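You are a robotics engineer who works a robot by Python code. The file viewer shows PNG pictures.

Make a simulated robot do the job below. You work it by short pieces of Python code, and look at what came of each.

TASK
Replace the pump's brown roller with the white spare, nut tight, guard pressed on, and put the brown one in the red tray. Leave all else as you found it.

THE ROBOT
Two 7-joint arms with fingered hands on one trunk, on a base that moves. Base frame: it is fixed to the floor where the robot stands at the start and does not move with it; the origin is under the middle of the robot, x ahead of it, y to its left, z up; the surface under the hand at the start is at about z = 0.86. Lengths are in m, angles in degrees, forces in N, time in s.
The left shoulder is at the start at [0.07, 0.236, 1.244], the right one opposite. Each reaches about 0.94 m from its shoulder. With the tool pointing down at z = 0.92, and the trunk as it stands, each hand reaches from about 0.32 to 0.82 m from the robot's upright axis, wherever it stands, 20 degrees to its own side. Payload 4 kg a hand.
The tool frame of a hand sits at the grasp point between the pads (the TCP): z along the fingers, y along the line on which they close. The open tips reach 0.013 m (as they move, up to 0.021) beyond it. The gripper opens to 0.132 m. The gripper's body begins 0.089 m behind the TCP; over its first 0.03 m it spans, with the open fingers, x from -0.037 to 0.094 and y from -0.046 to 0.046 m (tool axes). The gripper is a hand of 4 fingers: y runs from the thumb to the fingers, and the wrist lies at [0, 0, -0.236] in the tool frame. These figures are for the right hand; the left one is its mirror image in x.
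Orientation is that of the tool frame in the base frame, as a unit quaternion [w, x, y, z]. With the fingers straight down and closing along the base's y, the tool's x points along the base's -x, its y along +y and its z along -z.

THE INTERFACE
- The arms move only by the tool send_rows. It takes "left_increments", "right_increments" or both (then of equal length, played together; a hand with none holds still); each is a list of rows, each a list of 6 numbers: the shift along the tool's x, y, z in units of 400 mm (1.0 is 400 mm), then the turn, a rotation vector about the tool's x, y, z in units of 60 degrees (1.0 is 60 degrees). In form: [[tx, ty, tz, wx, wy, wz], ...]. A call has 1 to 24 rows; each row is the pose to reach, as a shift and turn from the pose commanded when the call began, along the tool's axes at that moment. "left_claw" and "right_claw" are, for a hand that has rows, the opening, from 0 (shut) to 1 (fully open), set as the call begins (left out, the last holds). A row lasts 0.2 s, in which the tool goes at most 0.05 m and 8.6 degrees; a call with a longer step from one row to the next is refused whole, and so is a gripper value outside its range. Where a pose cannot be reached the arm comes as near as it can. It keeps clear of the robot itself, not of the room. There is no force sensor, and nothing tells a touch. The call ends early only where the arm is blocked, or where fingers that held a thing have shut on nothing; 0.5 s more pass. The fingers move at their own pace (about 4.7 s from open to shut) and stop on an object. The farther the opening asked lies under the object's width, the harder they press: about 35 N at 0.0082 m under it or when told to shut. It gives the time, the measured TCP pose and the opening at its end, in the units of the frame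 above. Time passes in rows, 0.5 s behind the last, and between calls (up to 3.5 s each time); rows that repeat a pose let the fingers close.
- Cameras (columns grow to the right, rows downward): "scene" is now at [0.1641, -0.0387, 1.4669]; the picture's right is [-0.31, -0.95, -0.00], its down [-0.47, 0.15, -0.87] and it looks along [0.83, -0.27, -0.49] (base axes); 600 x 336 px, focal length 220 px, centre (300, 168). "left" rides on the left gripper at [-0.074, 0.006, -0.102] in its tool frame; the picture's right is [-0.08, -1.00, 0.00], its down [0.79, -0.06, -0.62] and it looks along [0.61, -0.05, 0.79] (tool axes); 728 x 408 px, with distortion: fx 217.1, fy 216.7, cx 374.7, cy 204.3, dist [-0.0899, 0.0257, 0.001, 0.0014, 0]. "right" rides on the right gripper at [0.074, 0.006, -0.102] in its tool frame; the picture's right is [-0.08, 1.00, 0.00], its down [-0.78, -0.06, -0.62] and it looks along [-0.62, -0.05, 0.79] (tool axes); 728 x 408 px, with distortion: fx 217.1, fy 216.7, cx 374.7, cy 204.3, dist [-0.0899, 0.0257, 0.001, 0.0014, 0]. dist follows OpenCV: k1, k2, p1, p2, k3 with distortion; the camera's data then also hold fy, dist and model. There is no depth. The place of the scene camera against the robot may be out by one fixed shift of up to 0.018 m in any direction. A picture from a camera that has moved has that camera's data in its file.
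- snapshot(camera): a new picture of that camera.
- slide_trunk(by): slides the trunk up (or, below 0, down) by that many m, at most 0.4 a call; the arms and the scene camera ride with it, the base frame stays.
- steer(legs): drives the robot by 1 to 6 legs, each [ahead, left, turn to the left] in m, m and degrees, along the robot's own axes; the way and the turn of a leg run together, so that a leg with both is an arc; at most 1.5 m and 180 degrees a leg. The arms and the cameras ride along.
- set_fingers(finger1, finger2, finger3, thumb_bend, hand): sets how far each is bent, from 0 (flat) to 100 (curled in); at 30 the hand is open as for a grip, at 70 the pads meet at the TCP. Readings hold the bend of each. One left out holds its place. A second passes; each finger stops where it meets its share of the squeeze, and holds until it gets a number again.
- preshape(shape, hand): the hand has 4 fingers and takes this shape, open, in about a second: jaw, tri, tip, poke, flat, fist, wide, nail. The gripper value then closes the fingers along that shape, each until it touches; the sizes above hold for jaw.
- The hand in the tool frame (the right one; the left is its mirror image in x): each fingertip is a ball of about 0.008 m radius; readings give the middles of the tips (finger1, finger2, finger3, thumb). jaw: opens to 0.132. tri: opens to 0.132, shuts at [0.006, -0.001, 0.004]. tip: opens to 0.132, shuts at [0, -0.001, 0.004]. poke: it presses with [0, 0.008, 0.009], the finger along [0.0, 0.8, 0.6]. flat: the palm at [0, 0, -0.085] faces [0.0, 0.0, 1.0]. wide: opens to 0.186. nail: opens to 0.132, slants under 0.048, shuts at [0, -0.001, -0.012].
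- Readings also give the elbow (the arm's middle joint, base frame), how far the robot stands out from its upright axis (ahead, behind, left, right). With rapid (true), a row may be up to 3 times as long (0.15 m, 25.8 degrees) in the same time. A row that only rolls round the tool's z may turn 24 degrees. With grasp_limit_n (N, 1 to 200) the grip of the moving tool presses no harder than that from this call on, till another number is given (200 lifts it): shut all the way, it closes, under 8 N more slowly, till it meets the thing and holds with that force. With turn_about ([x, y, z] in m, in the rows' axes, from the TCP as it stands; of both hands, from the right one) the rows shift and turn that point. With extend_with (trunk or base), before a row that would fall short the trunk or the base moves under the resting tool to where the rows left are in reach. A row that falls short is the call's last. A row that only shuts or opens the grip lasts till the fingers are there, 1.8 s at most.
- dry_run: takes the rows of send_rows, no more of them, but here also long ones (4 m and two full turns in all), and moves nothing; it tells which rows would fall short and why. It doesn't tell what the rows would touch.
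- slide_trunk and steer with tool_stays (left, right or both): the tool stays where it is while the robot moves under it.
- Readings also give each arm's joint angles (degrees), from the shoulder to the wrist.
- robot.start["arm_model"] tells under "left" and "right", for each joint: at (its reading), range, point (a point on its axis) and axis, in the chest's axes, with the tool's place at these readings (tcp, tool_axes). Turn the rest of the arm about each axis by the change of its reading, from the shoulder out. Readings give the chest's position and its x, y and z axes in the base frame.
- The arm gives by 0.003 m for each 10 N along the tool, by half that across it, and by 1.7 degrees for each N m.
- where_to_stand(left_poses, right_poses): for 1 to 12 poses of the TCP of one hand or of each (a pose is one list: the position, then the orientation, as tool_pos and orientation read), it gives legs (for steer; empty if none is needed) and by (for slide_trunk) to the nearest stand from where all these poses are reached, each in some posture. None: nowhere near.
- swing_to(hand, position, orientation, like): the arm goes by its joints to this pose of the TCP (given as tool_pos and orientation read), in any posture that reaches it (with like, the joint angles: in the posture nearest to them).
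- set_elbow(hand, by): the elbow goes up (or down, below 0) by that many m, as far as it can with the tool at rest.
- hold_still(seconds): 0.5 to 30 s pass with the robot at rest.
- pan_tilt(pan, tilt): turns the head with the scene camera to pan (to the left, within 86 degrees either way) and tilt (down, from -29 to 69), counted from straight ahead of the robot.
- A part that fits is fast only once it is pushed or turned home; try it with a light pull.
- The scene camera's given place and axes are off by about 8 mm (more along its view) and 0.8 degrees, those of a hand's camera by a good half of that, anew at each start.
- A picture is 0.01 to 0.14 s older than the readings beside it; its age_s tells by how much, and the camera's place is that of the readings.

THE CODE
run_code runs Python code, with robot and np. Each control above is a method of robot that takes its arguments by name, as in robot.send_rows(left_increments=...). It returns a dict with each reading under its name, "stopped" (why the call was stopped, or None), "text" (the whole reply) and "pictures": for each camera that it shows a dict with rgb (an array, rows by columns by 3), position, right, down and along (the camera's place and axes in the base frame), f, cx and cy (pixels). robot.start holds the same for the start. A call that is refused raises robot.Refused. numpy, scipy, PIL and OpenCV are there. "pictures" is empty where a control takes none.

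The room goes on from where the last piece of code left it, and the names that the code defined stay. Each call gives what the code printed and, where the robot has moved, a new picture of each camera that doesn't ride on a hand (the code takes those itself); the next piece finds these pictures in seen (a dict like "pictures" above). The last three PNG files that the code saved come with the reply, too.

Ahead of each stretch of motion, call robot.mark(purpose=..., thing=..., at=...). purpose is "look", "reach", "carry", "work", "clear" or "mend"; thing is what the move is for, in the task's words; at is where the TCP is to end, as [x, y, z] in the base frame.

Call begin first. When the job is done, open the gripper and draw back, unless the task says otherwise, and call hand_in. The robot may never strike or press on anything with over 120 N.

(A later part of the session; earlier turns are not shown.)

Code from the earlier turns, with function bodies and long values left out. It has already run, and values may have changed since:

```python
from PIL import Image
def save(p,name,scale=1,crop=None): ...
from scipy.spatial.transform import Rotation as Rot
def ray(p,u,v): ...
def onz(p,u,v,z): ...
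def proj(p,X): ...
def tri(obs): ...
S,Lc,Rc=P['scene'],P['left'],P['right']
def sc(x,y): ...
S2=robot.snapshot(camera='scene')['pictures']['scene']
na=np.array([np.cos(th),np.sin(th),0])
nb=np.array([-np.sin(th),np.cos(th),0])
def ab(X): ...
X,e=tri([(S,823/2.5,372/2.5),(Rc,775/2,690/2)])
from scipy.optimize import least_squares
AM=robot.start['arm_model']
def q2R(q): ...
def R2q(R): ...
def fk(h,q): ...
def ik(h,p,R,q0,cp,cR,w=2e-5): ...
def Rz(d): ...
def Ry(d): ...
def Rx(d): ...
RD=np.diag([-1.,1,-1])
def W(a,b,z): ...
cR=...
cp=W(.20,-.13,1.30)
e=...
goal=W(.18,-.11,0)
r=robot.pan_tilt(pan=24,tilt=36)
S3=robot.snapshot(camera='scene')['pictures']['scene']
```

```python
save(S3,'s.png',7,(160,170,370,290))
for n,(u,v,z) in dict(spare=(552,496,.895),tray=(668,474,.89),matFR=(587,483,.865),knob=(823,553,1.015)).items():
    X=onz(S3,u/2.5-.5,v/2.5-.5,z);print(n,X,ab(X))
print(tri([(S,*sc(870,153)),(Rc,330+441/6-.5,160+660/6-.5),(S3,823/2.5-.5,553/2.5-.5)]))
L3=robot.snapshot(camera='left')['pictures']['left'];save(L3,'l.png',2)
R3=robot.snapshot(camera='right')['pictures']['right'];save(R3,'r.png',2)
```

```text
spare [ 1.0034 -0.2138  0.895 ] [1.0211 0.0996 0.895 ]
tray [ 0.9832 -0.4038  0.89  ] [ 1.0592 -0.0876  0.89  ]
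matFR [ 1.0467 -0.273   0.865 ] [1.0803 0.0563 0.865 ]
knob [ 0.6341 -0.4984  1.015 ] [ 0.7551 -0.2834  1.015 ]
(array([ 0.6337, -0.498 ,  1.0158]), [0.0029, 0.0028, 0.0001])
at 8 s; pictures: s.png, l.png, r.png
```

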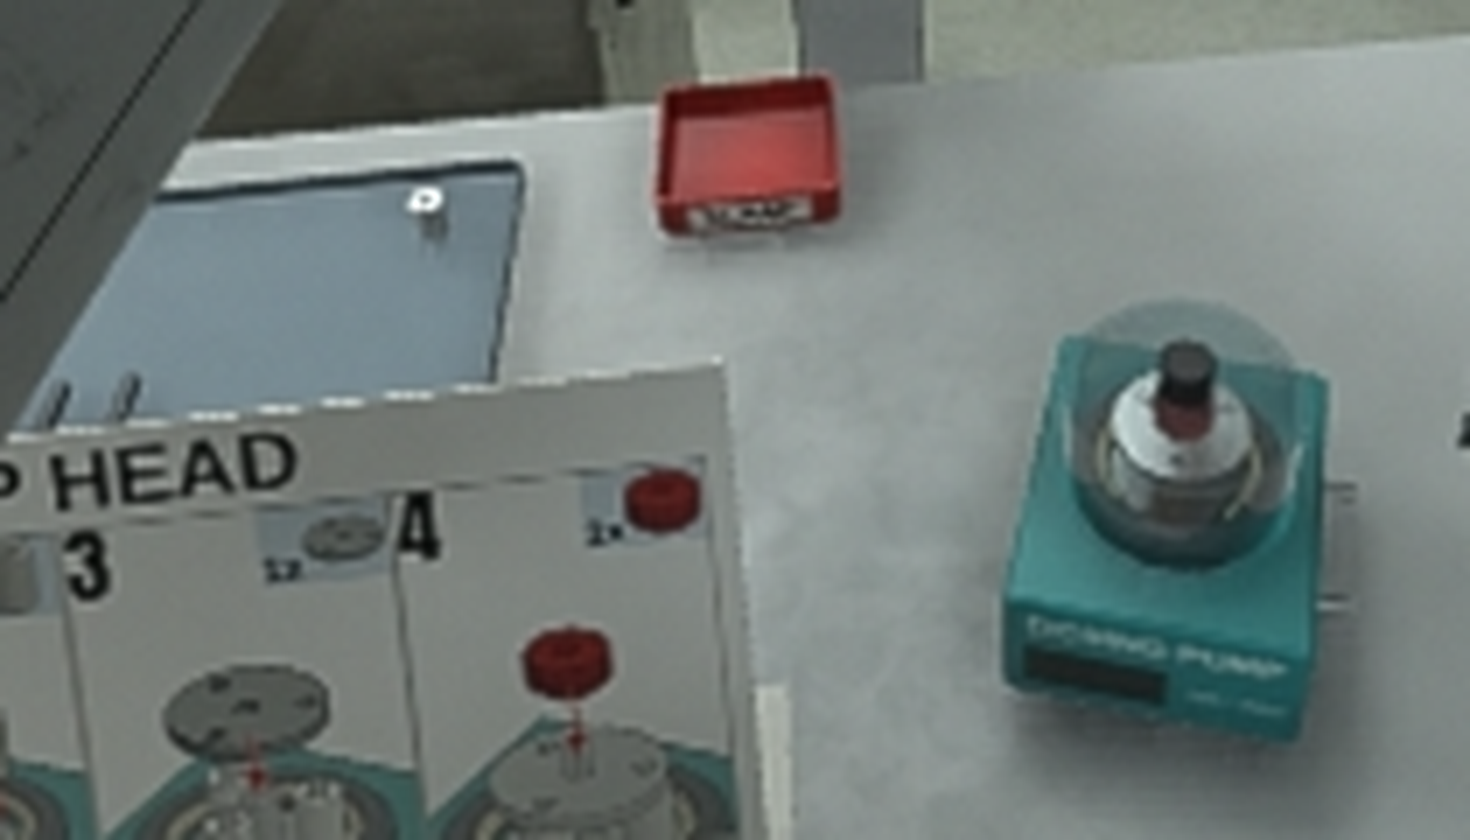

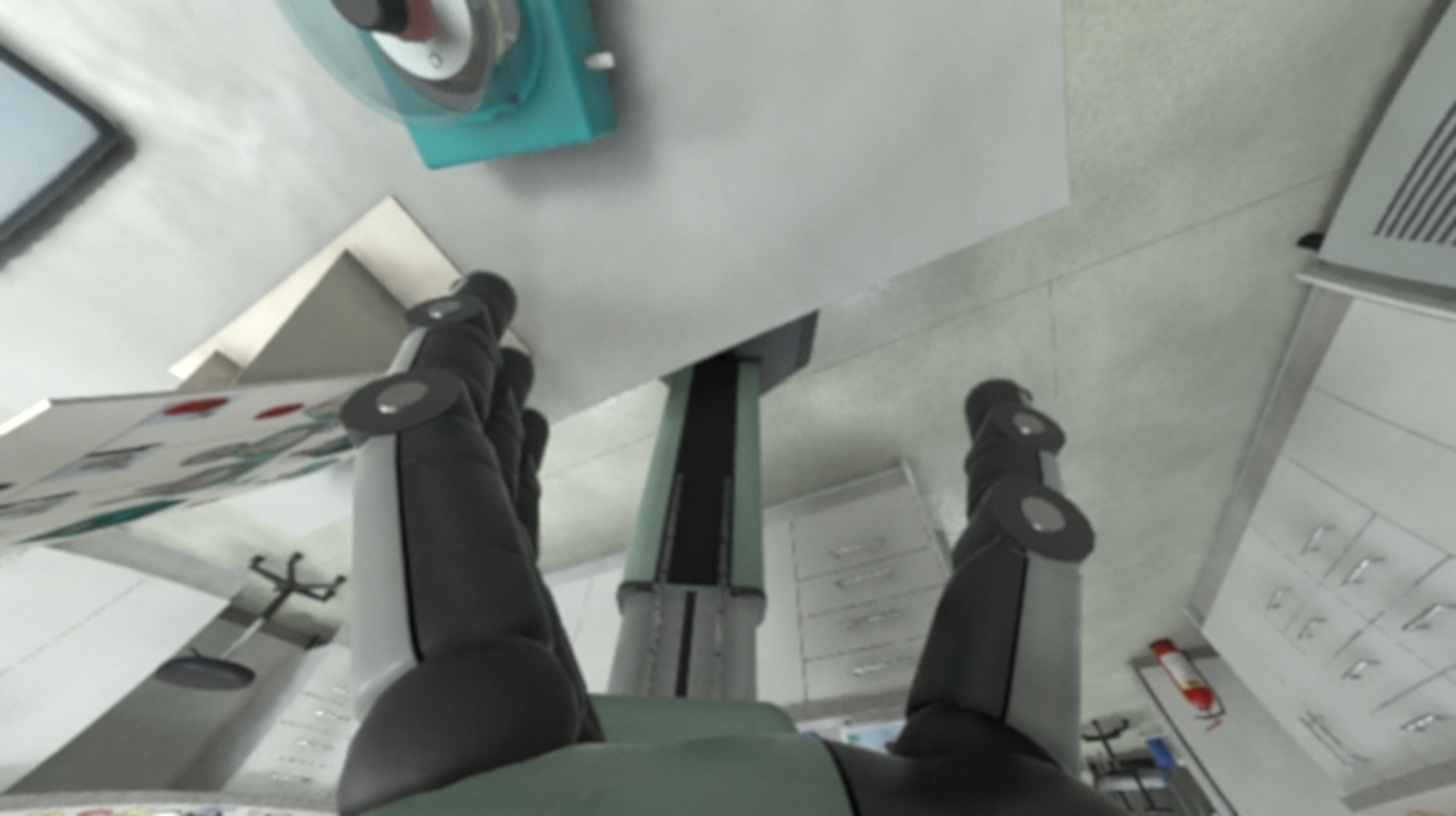

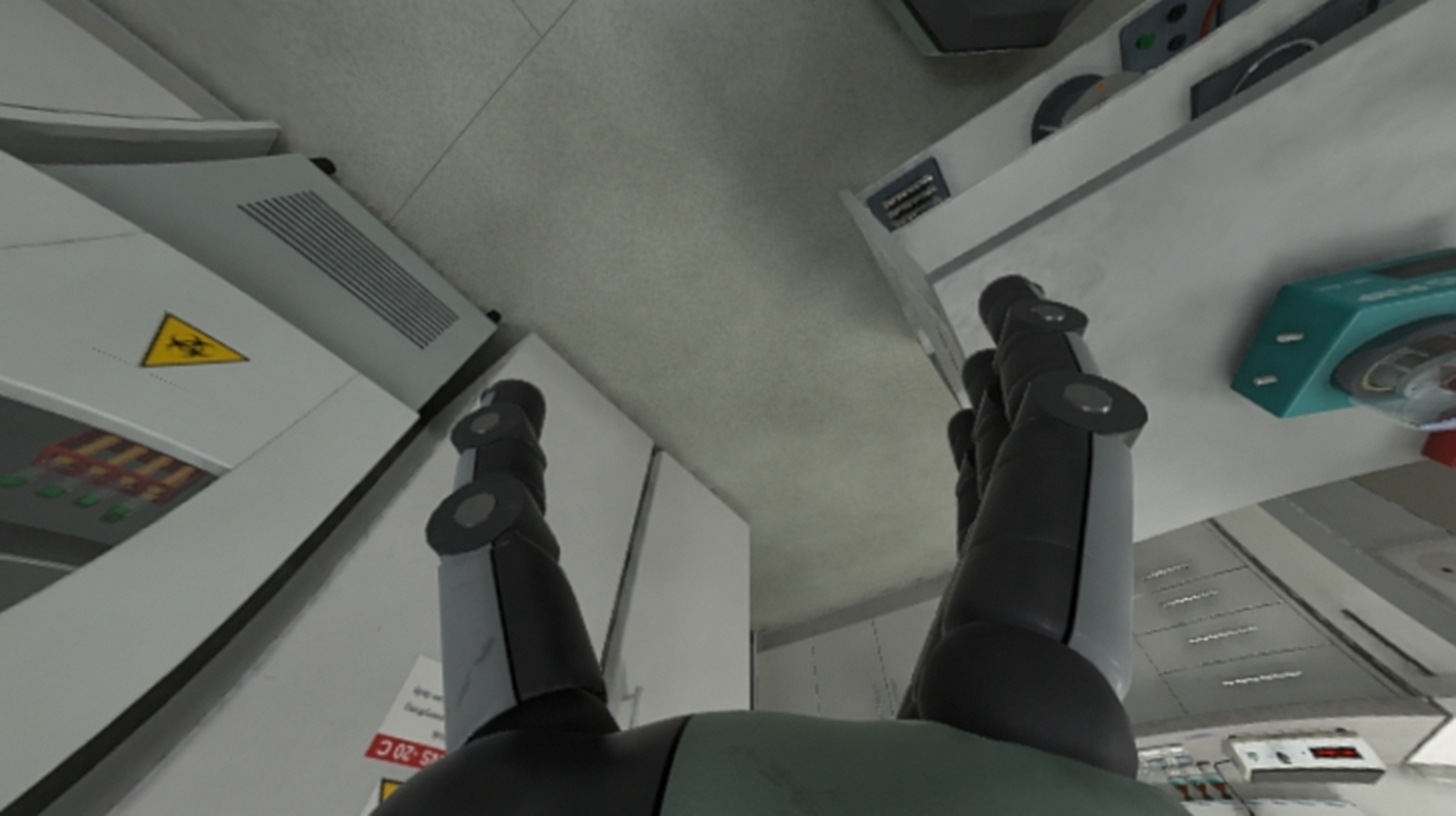

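```python
st=robot.snapshot(camera='scene')
print(st.keys())
cp=np.array(r['chest position']);cR=np.array(r['chest axes']).T
print(cp,cR)
qL=[100,5,-100,50,-70,20,-40];qR=[100,-10,-100,50,-70,20,0]
for (a,b,hd,zc) in [(None,)*4,(.184,-.114,-48,1.27),(.184,-.114,-43,1.31),(.20,-.10,-45,1.31),(.20,-.08,-48,1.31),(.20,-.06,-48,1.31),(.20,-.04,-52,1.31)]:
    c=cp if a is None else W(a,b,zc); C=cR if a is None else Rz(hd)
    print('--',a,b,hd,zc)
    for h,p,Rr,q0 in [('right',[.634,-.498,.965],Rz(0)@RD,qR),('left',[1.0034,-.2138,.89],Rz(70)@RD,qL),('left',[.975,-.395,.90],Rz(70)@RD,qL),('left',[.634,-.498,.965],Rz(0)@RD,qL)]:
        q,e,pts=ik(h,p,Rr,q0,c,C)
        print(h,q.round(),round(e,4),[ab(x).round(3) for x in pts[3:6]])
```

```text
dict_keys(['stopped', 'text', 'taken', 'pictures'])
[ 0.1391 -0.1651  1.313 ] [[ 0.6687  0.7436  0.0005]
 [-0.7436  0.6687 -0.0035]
 [-0.0029  0.0019  1.    ]]
-- None None None None
right [  97.  -23. -120.   42.  -70.   28.   21.] 0.0081 [array([ 0.469, -0.368,  1.335]), array([ 0.722, -0.259,  1.271]), array([ 0.746, -0.287,  1.202])]
left [  82.   33. -147.   16.  -52.   53.  -55.] 0.0064 [array([0.703, 0.059, 1.246]), array([0.975, 0.05 , 1.173]), array([1.013, 0.1  , 1.127])]
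left [  85.   19. -147.   17.  -50.   50.  -40.] 0.0345 [array([ 0.694, -0.026,  1.256]), array([ 0.956, -0.104,  1.187]), array([ 1.008, -0.069,  1.139])]
left [ 100.   23. -114.   84.  -71.   11.  -71.] 0.0 [array([ 0.698, -0.016,  1.361]), array([ 0.739, -0.283,  1.278]), array([ 0.755, -0.283,  1.201])]
-- 0.184 -0.114 -48 1.27
right [ 103.  -23. -122.   45.  -70.   34.   23.] 0.005 [array([ 0.467, -0.365,  1.325]), array([ 0.719, -0.253,  1.266]), array([ 0.749, -0.286,  1.201])]
left [  88.   34. -147.   18.  -60.   52.  -61.] 0.0036 [array([0.708, 0.061, 1.233]), array([0.984, 0.047, 1.174]), array([1.017, 0.1  , 1.126])]
left [  89.   19. -147.   19.  -56.   50.  -44.] 0.031 [array([ 0.699, -0.025,  1.239]), array([ 0.962, -0.109,  1.185]), array([ 1.011, -0.071,  1.137])]
left [ 104.   23. -112.   85.  -75.   14.  -71.] 0.0 [array([ 0.697, -0.01 ,  1.339]), array([ 0.736, -0.282,  1.277]), array([ 0.755, -0.283,  1.201])]
-- 0.184 -0.114 -43 1.31
right [  93.  -15. -107.   44.  -79.   15.   17.] 0.0 [array([ 0.491, -0.385,  1.319]), array([ 0.743, -0.266,  1.277]), array([ 0.755, -0.283,  1.201])]
left [  83.   27. -147.   17.  -52.   52.  -54.] 0.016 [array([0.689, 0.069, 1.247]), array([0.961, 0.053, 1.175]), array([1.001, 0.101, 1.127])]
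left [  85.   14. -147.   17.  -49.   49.  -38.] 0.0467 [array([ 0.679, -0.014,  1.255]), array([ 0.94 , -0.097,  1.188]), array([ 0.993, -0.064,  1.139])]
left [ 100.   15. -114.   78.  -71.   14.  -73.] 0.0 [array([ 0.679, -0.019,  1.359]), array([ 0.736, -0.283,  1.277]), array([ 0.755, -0.283,  1.201])]
-- 0.2 -0.1 -45 1.31
right [  93.  -13. -106.   49.  -79.   13.   18.] 0.0 [array([ 0.496, -0.394,  1.321]), array([ 0.744, -0.268,  1.278]), array([ 0.755, -0.283,  1.201])]
left [  84.   29. -147.   18.  -54.   52.  -55.] 0.0004 [array([0.712, 0.074, 1.251]), array([0.983, 0.051, 1.175]), array([1.021, 0.1  , 1.126])]
left [  85.   14. -147.   18.  -51.   49.  -38.] 0.0327 [array([ 0.7  , -0.012,  1.256]), array([ 0.958, -0.102,  1.187]), array([ 1.01 , -0.069,  1.139])]
left [ 100.   16. -113.   81.  -71.   13.  -70.] 0.0 [array([ 0.7  , -0.015,  1.358]), array([ 0.738, -0.282,  1.278]), array([ 0.755, -0.283,  1.201])]
-- 0.2 -0.08 -48 1.31
right [  93.  -17. -108.   43.  -79.   16.   13.] 0.0 [array([ 0.484, -0.366,  1.32 ]), array([ 0.744, -0.264,  1.277]), array([ 0.755, -0.283,  1.201])]
left [  87.   34. -140.   26.  -58.   43.  -56.] 0.0 [array([0.724, 0.097, 1.271]), array([0.989, 0.056, 1.184]), array([1.021, 0.1  , 1.126])]
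left [  85.   16. -147.   18.  -52.   50.  -38.] 0.0282 [array([ 0.708, -0.008,  1.256]), array([ 0.964, -0.103,  1.187]), array([ 1.016, -0.07 ,  1.138])]
left [ 100.   17. -113.   81.  -72.   13.  -68.] 0.0 [array([ 0.707, -0.013,  1.357]), array([ 0.738, -0.282,  1.278]), array([ 0.755, -0.283,  1.201])]
-- 0.2 -0.06 -48 1.31
right [  93.  -15. -108.   44.  -79.   16.   12.] 0.0 [array([ 0.482, -0.358,  1.32 ]), array([ 0.744, -0.264,  1.277]), array([ 0.755, -0.283,  1.201])]
left [  87.   33. -140.   26.  -58.   43.  -54.] 0.0 [array([0.724, 0.106, 1.27 ]), array([0.988, 0.057, 1.184]), array([1.021, 0.1  , 1.126])]
left [  85.   15. -147.   18.  -52.   49.  -36.] 0.0319 [array([0.705, 0.003, 1.256]), array([ 0.959, -0.098,  1.187]), array([ 1.012, -0.067,  1.139])]
left [ 100.   14. -114.   77.  -72.   14.  -69.] 0.0 [array([ 0.7  , -0.013,  1.356]), array([ 0.736, -0.282,  1.277]), array([ 0.755, -0.283,  1.201])]
-- 0.2 -0.04 -52 1.31
right [  93.  -23. -116.   33.  -77.   25.    6.] 0.0 [array([ 0.469, -0.311,  1.316]), array([ 0.742, -0.253,  1.273]), array([ 0.755, -0.283,  1.201])]
left [  87.   40. -127.   29.  -66.   32.  -60.] 0.0 [array([0.736, 0.126, 1.274]), array([0.999, 0.064, 1.193]), array([1.021, 0.1  , 1.126])]
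left [  85.   18. -147.   18.  -52.   50.  -35.] 0.0255 [array([0.714, 0.005, 1.256]), array([ 0.966, -0.101,  1.187]), array([ 1.019, -0.07 ,  1.138])]
left [ 100.   17. -113.   77.  -72.   13.  -67.] 0.0 [array([ 0.71 , -0.012,  1.355]), array([ 0.737, -0.281,  1.278]), array([ 0.755, -0.283,  1.201])]
at 8 s; pictures: none, as the robot has not moved
```

```python
for z in (0,0.05,0.1,0.15,0.2,0.25):
    print(z,'base',ab(onz(R3,1050/2,46/2,z)),ab(onz(R3,928/2,55/2,z)),ab(onz(R3,1095/2,2/2,z)),'shelf',ab(onz(R3,1145/2,1/2,z)),ab(onz(R3,862/2,190/2,z)),'S2',ab(onz(S2,720/2.5,583/2.5,z)))
print(ab(onz(R3,840/2,190/2,0)))
save(R3,'r.png',5,(400,0,660,140))
```

```text
0 base [ 0.5212 -0.065   0.    ] [ 0.3737 -0.3204  0.    ] [ 0.4971  0.0374 -0.    ] shelf [0.5616 0.1305 0.    ] [ 0.5641 -0.5968  0.    ] S2 [ 0.5325 -0.0128  0.    ]
0.05 base [ 0.5084 -0.0899  0.05  ] [ 0.3665 -0.3357  0.05  ] [0.4851 0.0086 0.05  ] shelf [0.5472 0.0981 0.05  ] [ 0.5496 -0.6015  0.05  ] S2 [ 0.5185 -0.0125  0.05  ]
0.1 base [ 0.4955 -0.1149  0.1   ] [ 0.3592 -0.3509  0.1   ] [ 0.4732 -0.0203  0.1   ] shelf [0.5327 0.0656 0.1   ] [ 0.535  -0.6061  0.1   ] S2 [ 0.5044 -0.0122  0.1   ]
0.15 base [ 0.4826 -0.1399  0.15  ] [ 0.352  -0.3661  0.15  ] [ 0.4612 -0.0492  0.15  ] shelf [0.5183 0.0332 0.15  ] [ 0.5205 -0.6108  0.15  ] S2 [ 0.4904 -0.0119  0.15  ]
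0.2 base [ 0.4697 -0.1649  0.2   ] [ 0.3447 -0.3813  0.2   ] [ 0.4492 -0.0781  0.2   ] shelf [0.5039 0.0007 0.2   ] [ 0.506  -0.6154  0.2   ] S2 [ 0.4763 -0.0116  0.2   ]
0.25 base [ 0.4568 -0.1898  0.25  ] [ 0.3375 -0.3965  0.25  ] [ 0.4373 -0.107   0.25  ] shelf [ 0.4894 -0.0317  0.25  ] [ 0.4914 -0.6201  0.25  ] S2 [ 0.4623 -0.0113  0.25  ]
[ 0.5295 -0.6481  0.    ]
at 8 s; pictures: r.png
```

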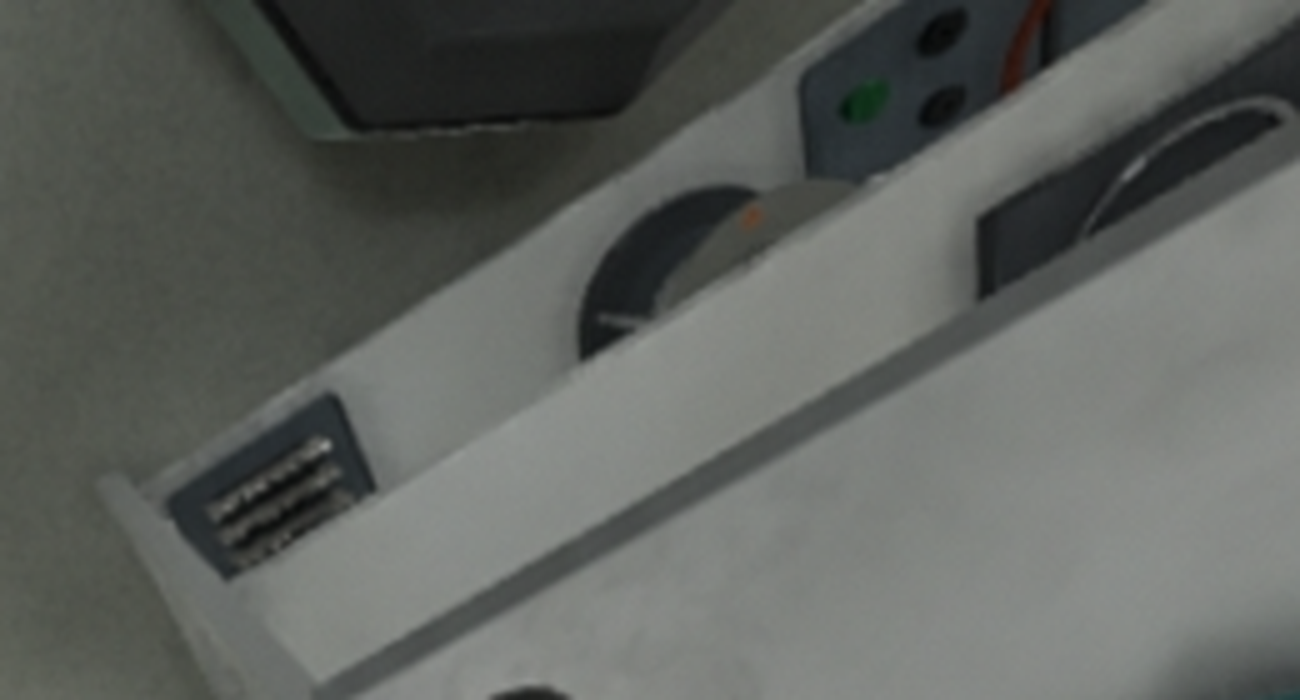

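```python
CMD={};LAST={}
def upd(r):
    global LAST
    LAST=r;return r
def meas(h): return np.array(LAST[h+'_tool_pos']),q2R(LAST[h+'_orientation'])
def sync(h=None):
    for k in ([h] if h else ['left','right']): CMD[k]=meas(k)
def yawof(R): 
    M=R@RD.T; return np.degrees(np.arctan2(M[1,0]-M[0,1],M[0,0]+M[1,1]))
def rep(h):
    p,R=meas(h);cp_,cR_=CMD[h]
    print(h,'t',LAST['t'],'pos',p,'err mm',((p-cp_)*1000).round(1),'rot err',np.degrees(Rot.from_matrix(R@cR_.T).as_rotvec()).round(2),'yaw %.1f'%yawof(R),'open',LAST[h+'_opening'],'bend',LAST[h+'_bend'],'q',LAST[h+'_joint angles'],'stopped',LAST['stopped'])
def plan(h,wps,v=0.04,w=8.0):
    p0,R0=CMD[h];out=[]
    for wp in wps:
        p1=np.array(wp[0],float) if wp[0] is not None else p0;R1=wp[1] if wp[1] is not None else R0
        vv=wp[2] if len(wp)>2 and wp[2] else v; ww=wp[3] if len(wp)>3 else w
        rv=Rot.from_matrix(R0.T@R1).as_rotvec()
        n=max(1,int(np.ceil(np.linalg.norm(p1-p0)/vv-1e-6)),int(np.ceil(np.degrees(np.linalg.norm(rv))/ww-1e-6)))
        for i in range(1,n+1): out.append((p0+(p1-p0)*i/n,R0@Rot.from_rotvec(rv*i/n).as_matrix()))
        p0,R0=p1,R1
    return out
def torows(h,poses):
    p0,R0=CMD[h];rows=[];prev=np.zeros(3)
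    for p,R in poses:
        rv=Rot.from_matrix(R0.T@R).as_rotvec();n=np.linalg.norm(rv)
        if n>1e-6:
            alt=rv*(1-2*np.pi/n)
            if np.linalg.norm(alt-prev)<np.linalg.norm(rv-prev): rv=alt
        prev=rv
        rows.append([float(x) for x in np.r_[R0.T@(p-p0)/0.4,np.degrees(rv)/60]])
    return rows
def play(plans,claw={},quiet=False,**kw):
    n=max(len(x) for x in plans.values())
    plans={h:x+[x[-1]]*(n-len(x)) for h,x in plans.items()}
    k=int(np.ceil(n/24));sz=int(np.ceil(n/k))
    for i in range(0,n,sz):
        a=dict(kw)
        for h,x in plans.items():
            a[h+'_increments']=torows(h,x[i:i+sz])
            if h in claw and i==0: a[h+'_claw']=float(claw[h])
        r=upd(robot.send_rows(**a))
        for h,x in plans.items(): CMD[h]=x[i:i+sz][-1]
        if r['stopped']:
            print('STOPPED',r['stopped'])
            for h in plans: rep(h);sync(h)
            return r
    if not quiet:
        for h in plans: rep(h)
    return r
def go(h,wps,op=None,v=0.04,w=8.0,**kw):
    return play({h:plan(h,wps,v,w)},claw={} if op is None else {h:min(1,op/0.132)},**kw)
def snap(c):
    p=robot.snapshot(camera=c)['pictures'][c]
    if c!='scene':
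        p['tp'],p['tR']=meas(c);p['tips']=np.array(LAST[c+'_fingertips'])
    p['cam']=c
    return p
def D(y): return Rz(y)@RD
KN=np.array([0.634,-0.498,1.016])
robot.mark(purpose='reach',thing='guard',at=[0.634,-0.498,1.01])
d=Rz(48.2)@(W(.197,-.085,0)-np.array([0.1331,-0.1614,0]))
r=upd(robot.steer(legs=[[float(d[0]),float(d[1]),1.7]]));sync()
print(r['stopped'],r['robot x, y, heading'],r['chest position']);rep('left')
go('left',[(KN+[0,0,0.075],D(0))],op=0.06)
L4=snap('left');save(L4,'l.png',2)
print(LAST['left_fingertips'],LAST['pictures'].keys())
```

```text
None [0.1704, -0.1357, -46.3] [0.171, -0.1407, 1.3126]
left t 9.8 pos [ 0.4704 -0.518   1.167 ] err mm [0. 0. 0.] rot err [0. 0. 0.] yaw -46.3 open 0.1319 bend [30.0, 30.0, 30.0, 30.0] q [120.1, 3.5, -98.7, 89.2, -83.8, 30.1, -95.0] stopped None
left t 11.6 pos [ 0.6309 -0.5012  1.0914] err mm [-3.1 -3.2  0.4] rot err [ 0.23 -0.23  0.  ] yaw 0.0 open 0.0608 bend [53.0, 53.0, 53.0, 50.0] q [118.0, 14.3, -118.4, 84.9, -71.8, 28.6, -65.1] stopped None
[[-0.0232, 0.0359, 0.0049], [-0.0001, 0.0358, 0.0049], [0.023, 0.0365, 0.0053], [0.0004, -0.041, 0.0043]] dict_keys([])
at 12 s; pictures: scene, l.png
```

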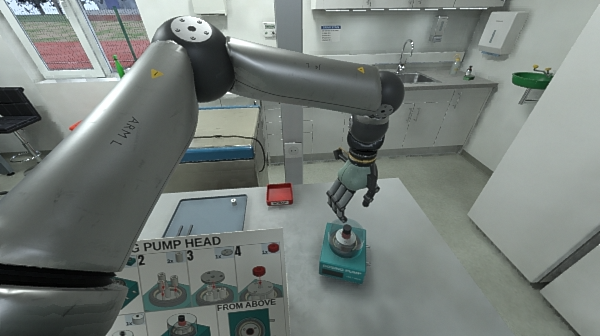

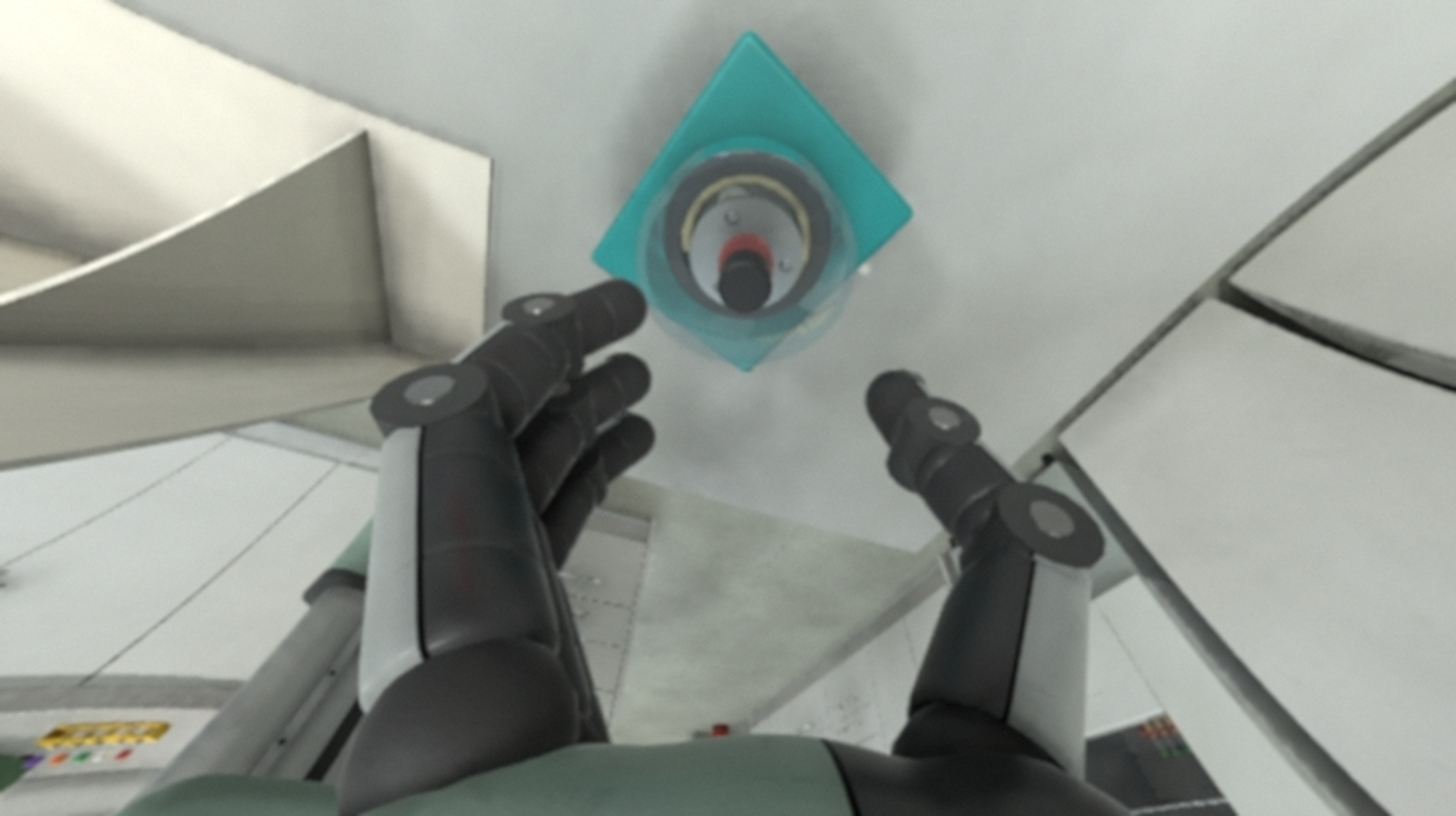

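```python
cp=np.array(LAST['chest position']);cR=np.array(LAST['chest axes']).T
print(cp,LAST['robot x, y, heading'])
L4b=snap('left');print(L4['position'],L4b['position'])
for h,p,Rr,q0 in [('right',[.634,-.498,.965],D(0),qR),('right',[.634,-.498,1.03],D(0),qR),('right',[.43,-.53,1.0],D(10),qR),('left',[1.0034,-.2138,.885],D(70),qL),('left',W(.95,-.25,.94),D(0),qL),('left',W(.74,-.46,.94),D(0),qL),('left',W(.86,-.07,.875),D(0),qL)]:
    q,e,pts=ik(h,p,Rr,q0,cp,cR)
    print(h,np.array(p),q.round(),round(e,4),[ab(x).round(3) for x in pts[3:6]])
qw=ik('right',[.42,-.53,1.02],D(10),qR,cp,cR)[0]
q0=np.array(LAST['right_joint angles'])
for s in np.linspace(0,1,11):
    p,R,pts=fk('right',q0+(qw-q0)*s);print(round(s,1),cR@p+cp,ab(cR@p+cp),cR@pts[3]+cp)
```

```text
[ 0.1685 -0.1425  1.3137] [0.1702, -0.1359, -46.3]
[ 0.704  -0.4964  1.1944] [ 0.704  -0.4964  1.1944]
right [ 0.634 -0.498  0.965] [  93.  -13. -107.   49.  -79.   14.   16.] 0.0 [array([ 0.492, -0.385,  1.323]), array([ 0.745, -0.268,  1.278]), array([ 0.755, -0.283,  1.201])]
right [ 0.634 -0.498  1.03 ] [ 100.  -13. -104.   50.  -84.   17.   16.] 0.0 [array([ 0.489, -0.387,  1.362]), array([ 0.742, -0.264,  1.341]), array([ 0.755, -0.283,  1.266])]
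right [ 0.43 -0.53  1.  ] [ 101.   24. -104.  110.  -78.    6.   29.] 0.0 [array([ 0.38 , -0.577,  1.37 ]), array([ 0.563, -0.37 ,  1.314]), array([ 0.57 , -0.375,  1.236])]
left [ 1.0034 -0.2138  0.885 ] [  86.   32. -142.   26.  -55.   45.  -54.] 0.0 [array([0.722, 0.094, 1.268]), array([0.986, 0.056, 1.177]), array([1.021, 0.1  , 1.121])]
left [ 0.8299 -0.5255  0.94  ] [  90.   -1. -147.   22.  -58.   51.  -95.] 0.0083 [array([ 0.67 , -0.095,  1.29 ]), array([ 0.885, -0.266,  1.226]), array([ 0.942, -0.244,  1.177])]
left [ 0.5663 -0.6622  0.94  ] [  96.  -23. -147.   36.  -49.   49.  -58.] 0.006 [array([ 0.579, -0.192,  1.323]), array([ 0.681, -0.438,  1.228]), array([ 0.738, -0.453,  1.177])]
left [ 0.7986 -0.3268  0.875 ] [  96.   41. -125.   82.  -60.    8.  -91.] 0.0 [array([0.722, 0.138, 1.324]), array([ 0.849, -0.074,  1.189]), array([ 0.86 , -0.07 ,  1.111])]
0.0 [ 0.0491 -0.7762  1.2096] [ 0.2815 -0.725   1.2096] [-0.1354 -0.5444  1.5413]
0.1 [ 0.0344 -0.7686  1.1598] [ 0.2652 -0.7222  1.1598] [-0.1823 -0.5523  1.4854]
0.2 [ 0.0523 -0.7528  1.1056] [ 0.2774 -0.7018  1.1056] [-0.2059 -0.5673  1.4226]
0.3 [ 0.0978 -0.7298  1.0583] [ 0.3139 -0.6661  1.0583] [-0.2051 -0.5894  1.3611]
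0.4 [ 0.1612 -0.6996  1.025 ] [ 0.3652 -0.6181  1.025 ] [-0.1809 -0.6166  1.3089]
0.5 [ 0.2307 -0.6625  1.0076] [ 0.4202 -0.5617  1.0076] [-0.137  -0.6457  1.2726]
0.6 [ 0.2952 -0.6208  1.0029] [ 0.4691 -0.5025  1.0029] [-0.0786 -0.6722  1.2565]
0.7 [ 0.3473 -0.5796  1.0052] [ 0.5063 -0.4474  1.0052] [-0.0121 -0.6914  1.2619]
0.8 [ 0.3841 -0.546   1.0094] [ 0.5312 -0.4043  1.0094] [ 0.0563 -0.699   1.2874]
0.9 [ 0.4069 -0.5275  1.0134] [ 0.5474 -0.3798  1.0134] [ 0.1206 -0.6916  1.3292]
1.0 [ 0.42 -0.53  1.02] [ 0.5606 -0.3782  1.02  ] [ 0.1764 -0.6676  1.3814]
at 12 s; pictures: none, as the robot has not moved
```

```python
robot.mark(purpose='reach',thing='pump',at=[0.43,-0.53,1.01])
qw=ik('right',[.43,-.53,1.01],D(10),qR,cp,cR)[0]
r=upd(robot.swing_to(hand='right',position=[0.43,-0.53,1.01],orientation=R2q(D(10)),like=[float(x) for x in qw]))
CMD['right']=(np.array([0.43,-0.53,1.01]),D(10));rep('right');rep('left');print(r['chest position'])
R5=snap('right');L5=snap('left');save(R5,'r.png',2);save(L5,'l.png',7,(300,50,450,200))
```

```text
right t 16.9 pos [ 0.431  -0.5294  1.0105] err mm [1.  0.6 0.5] rot err [ 0.35 -0.08 -0.02] yaw 10.0 open 0.1319 bend [30.0, 30.0, 30.0, 30.0] q [106.7, 23.4, -108.6, 111.9, -73.2, 9.8, 31.0] stopped None
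left t 16.9 pos [ 0.6323 -0.5003  1.093 ] err mm [-1.7 -2.3  2. ] rot err [ 0.11 -0.23 -0.11] yaw -0.1 open 0.0594 bend [52.0, 52.0, 52.0, 52.0] q [118.1, 14.2, -118.4, 85.1, -71.8, 28.6, -65.1] stopped None
[0.1717, -0.1413, 1.3143]
at 17 s; pictures: scene, r.png, l.png
```

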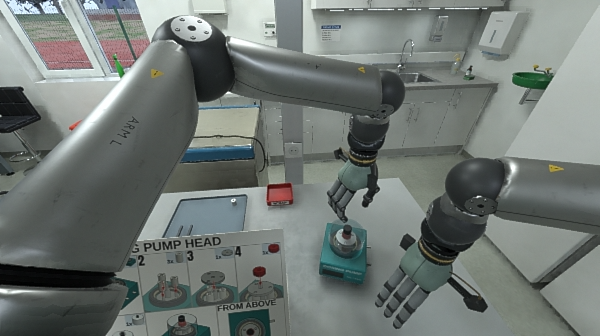

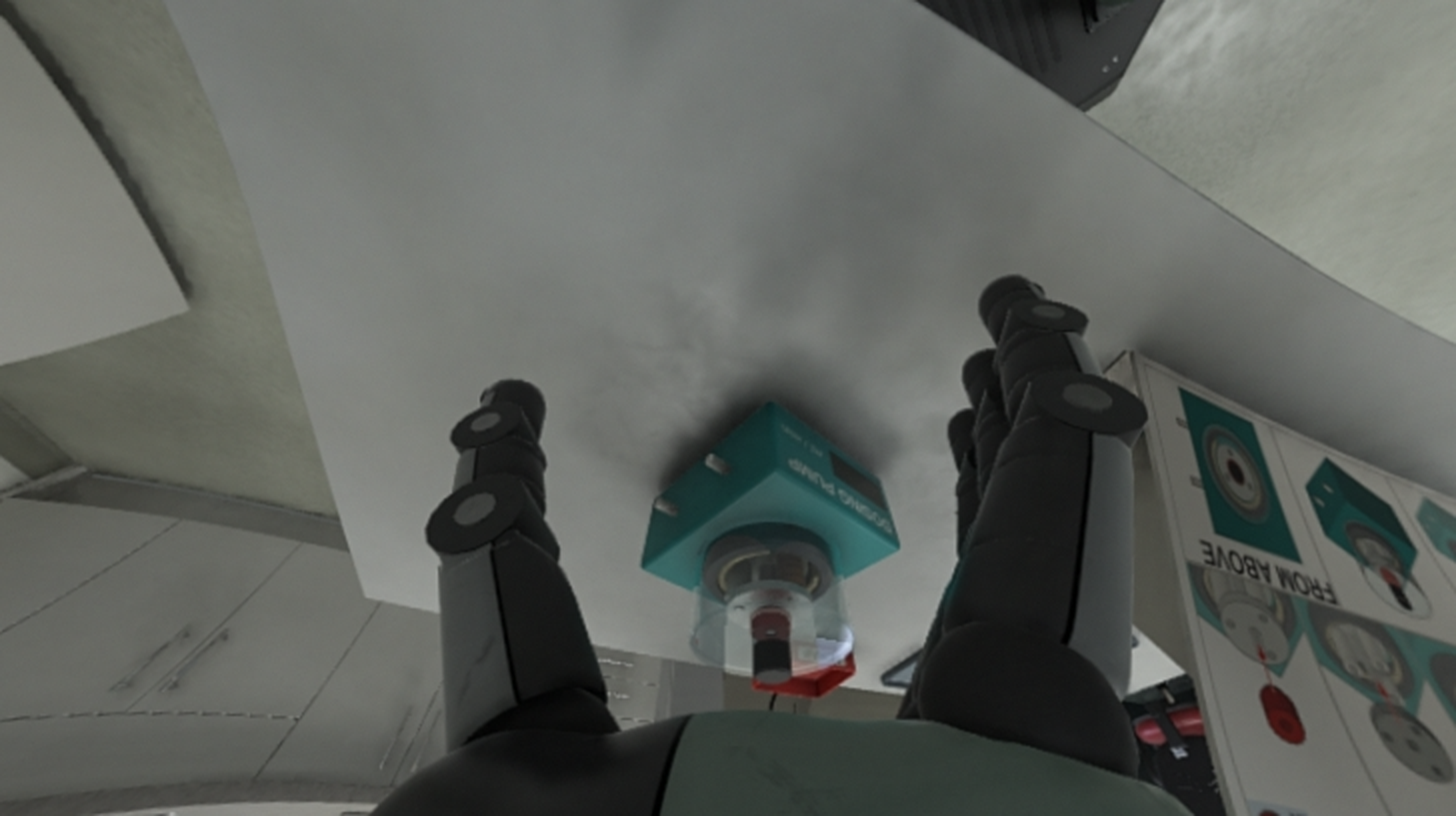

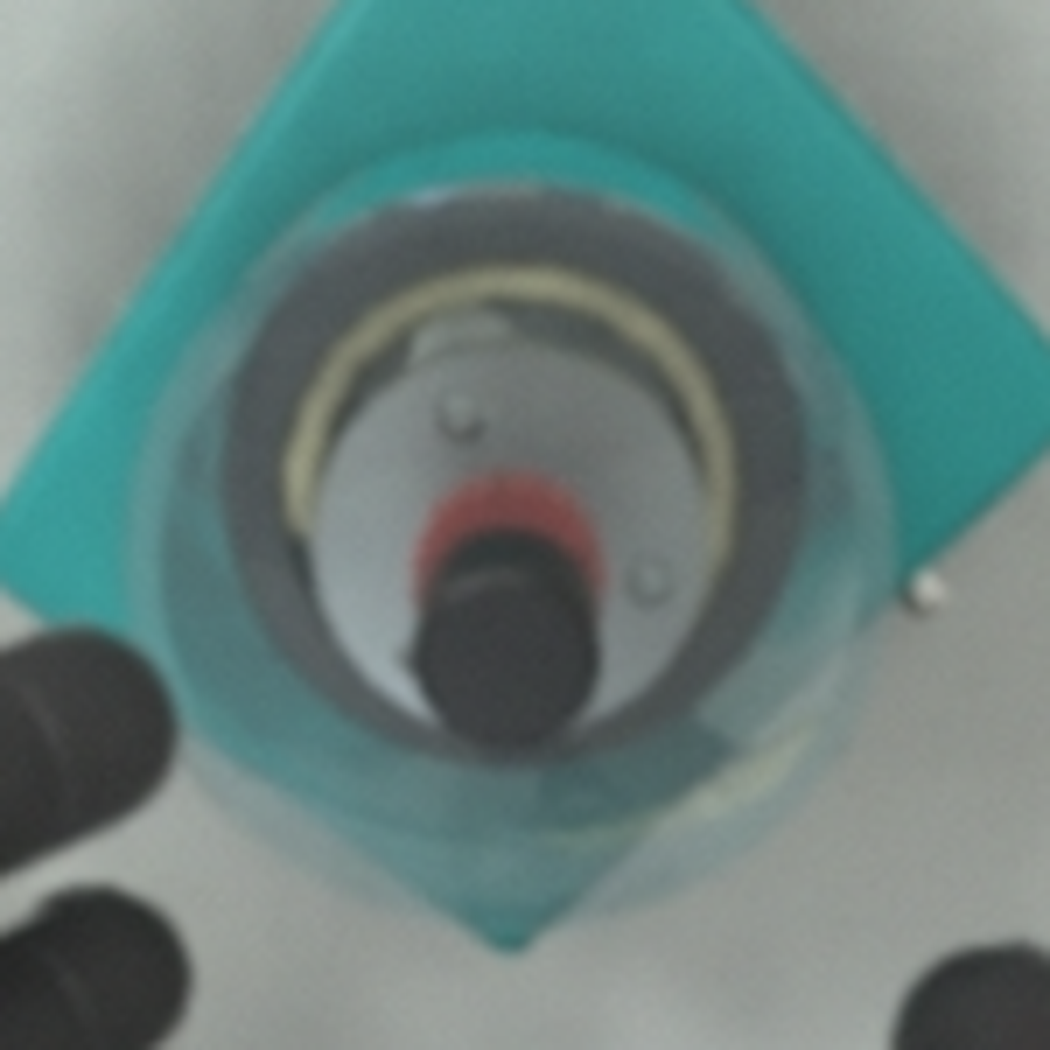

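```python
from PIL import ImageDraw
def circ(c,r,n=None,N=60):
    n=np.array([0,0,1.]) if n is None else np.array(n)/np.linalg.norm(n)
    u=np.cross(n,[1,0.1,0.03]);u/=np.linalg.norm(u);v=np.cross(n,u);t=np.linspace(0,2*np.pi,N)
    return np.array(c)+r*(np.outer(np.cos(t),u)+np.outer(np.sin(t),v))
def tipsW(p): return p['tips']@p['tR'].T+p['tp']
def tipcurves(p,r=0.008): return [circ(t,r,t-p['position']) for t in tipsW(p)]
def view(p,name,scale,crop,curves=[],pts=[],gain=1,gamma=1):
    a=np.asarray(p['rgb']).astype(float);a=255*np.clip(a*gain/255,0,1)**gamma
    im=Image.fromarray(a.astype(np.uint8)).crop(crop);im=im.resize((int(im.width*scale),int(im.height*scale)),Image.BICUBIC)
    d=ImageDraw.Draw(im);T=lambda X:(proj(p,X)+.5-np.array(crop[:2]))*scale
    for c in curves:
        for x,y in T(c): d.ellipse([x-.8,y-.8,x+.8,y+.8],fill=(255,255,0))
    for X in pts:
        x,y=T(X)[0];d.line([x-5,y,x+5,y],fill=(0,255,0));d.line([x,y-5,x,y+5],fill=(0,255,0))
    if name: im.save(name)
    return im
view(L5,'l.png',7,(280,120,480,240),tipcurves(L5),gamma=.7)
view(R5,'r.png',4.5,(220,120,560,250),tipcurves(R5),gamma=.7)
view(R5,'r2.png',10,(335,250,435,355),gamma=.7)
for p in (L5,R5): print(p['tR'].T@(p['position']-p['tp']),[p['tR'].T@p[k] for k in ('right','down','along')])
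```

```text
[-0.0742  0.0045 -0.1015] [array([-0.0787, -0.9969,  0.0024]), array([ 0.7833, -0.0632, -0.6185]), array([ 0.6167, -0.0467,  0.7858])]
[ 0.0746  0.0058 -0.0999] [array([-0.0765,  0.997 ,  0.001 ]), array([-0.7866, -0.0598, -0.6147]), array([-0.6128, -0.0478,  0.7888])]
at 17 s; pictures: l.png, r.png, r2.png
```

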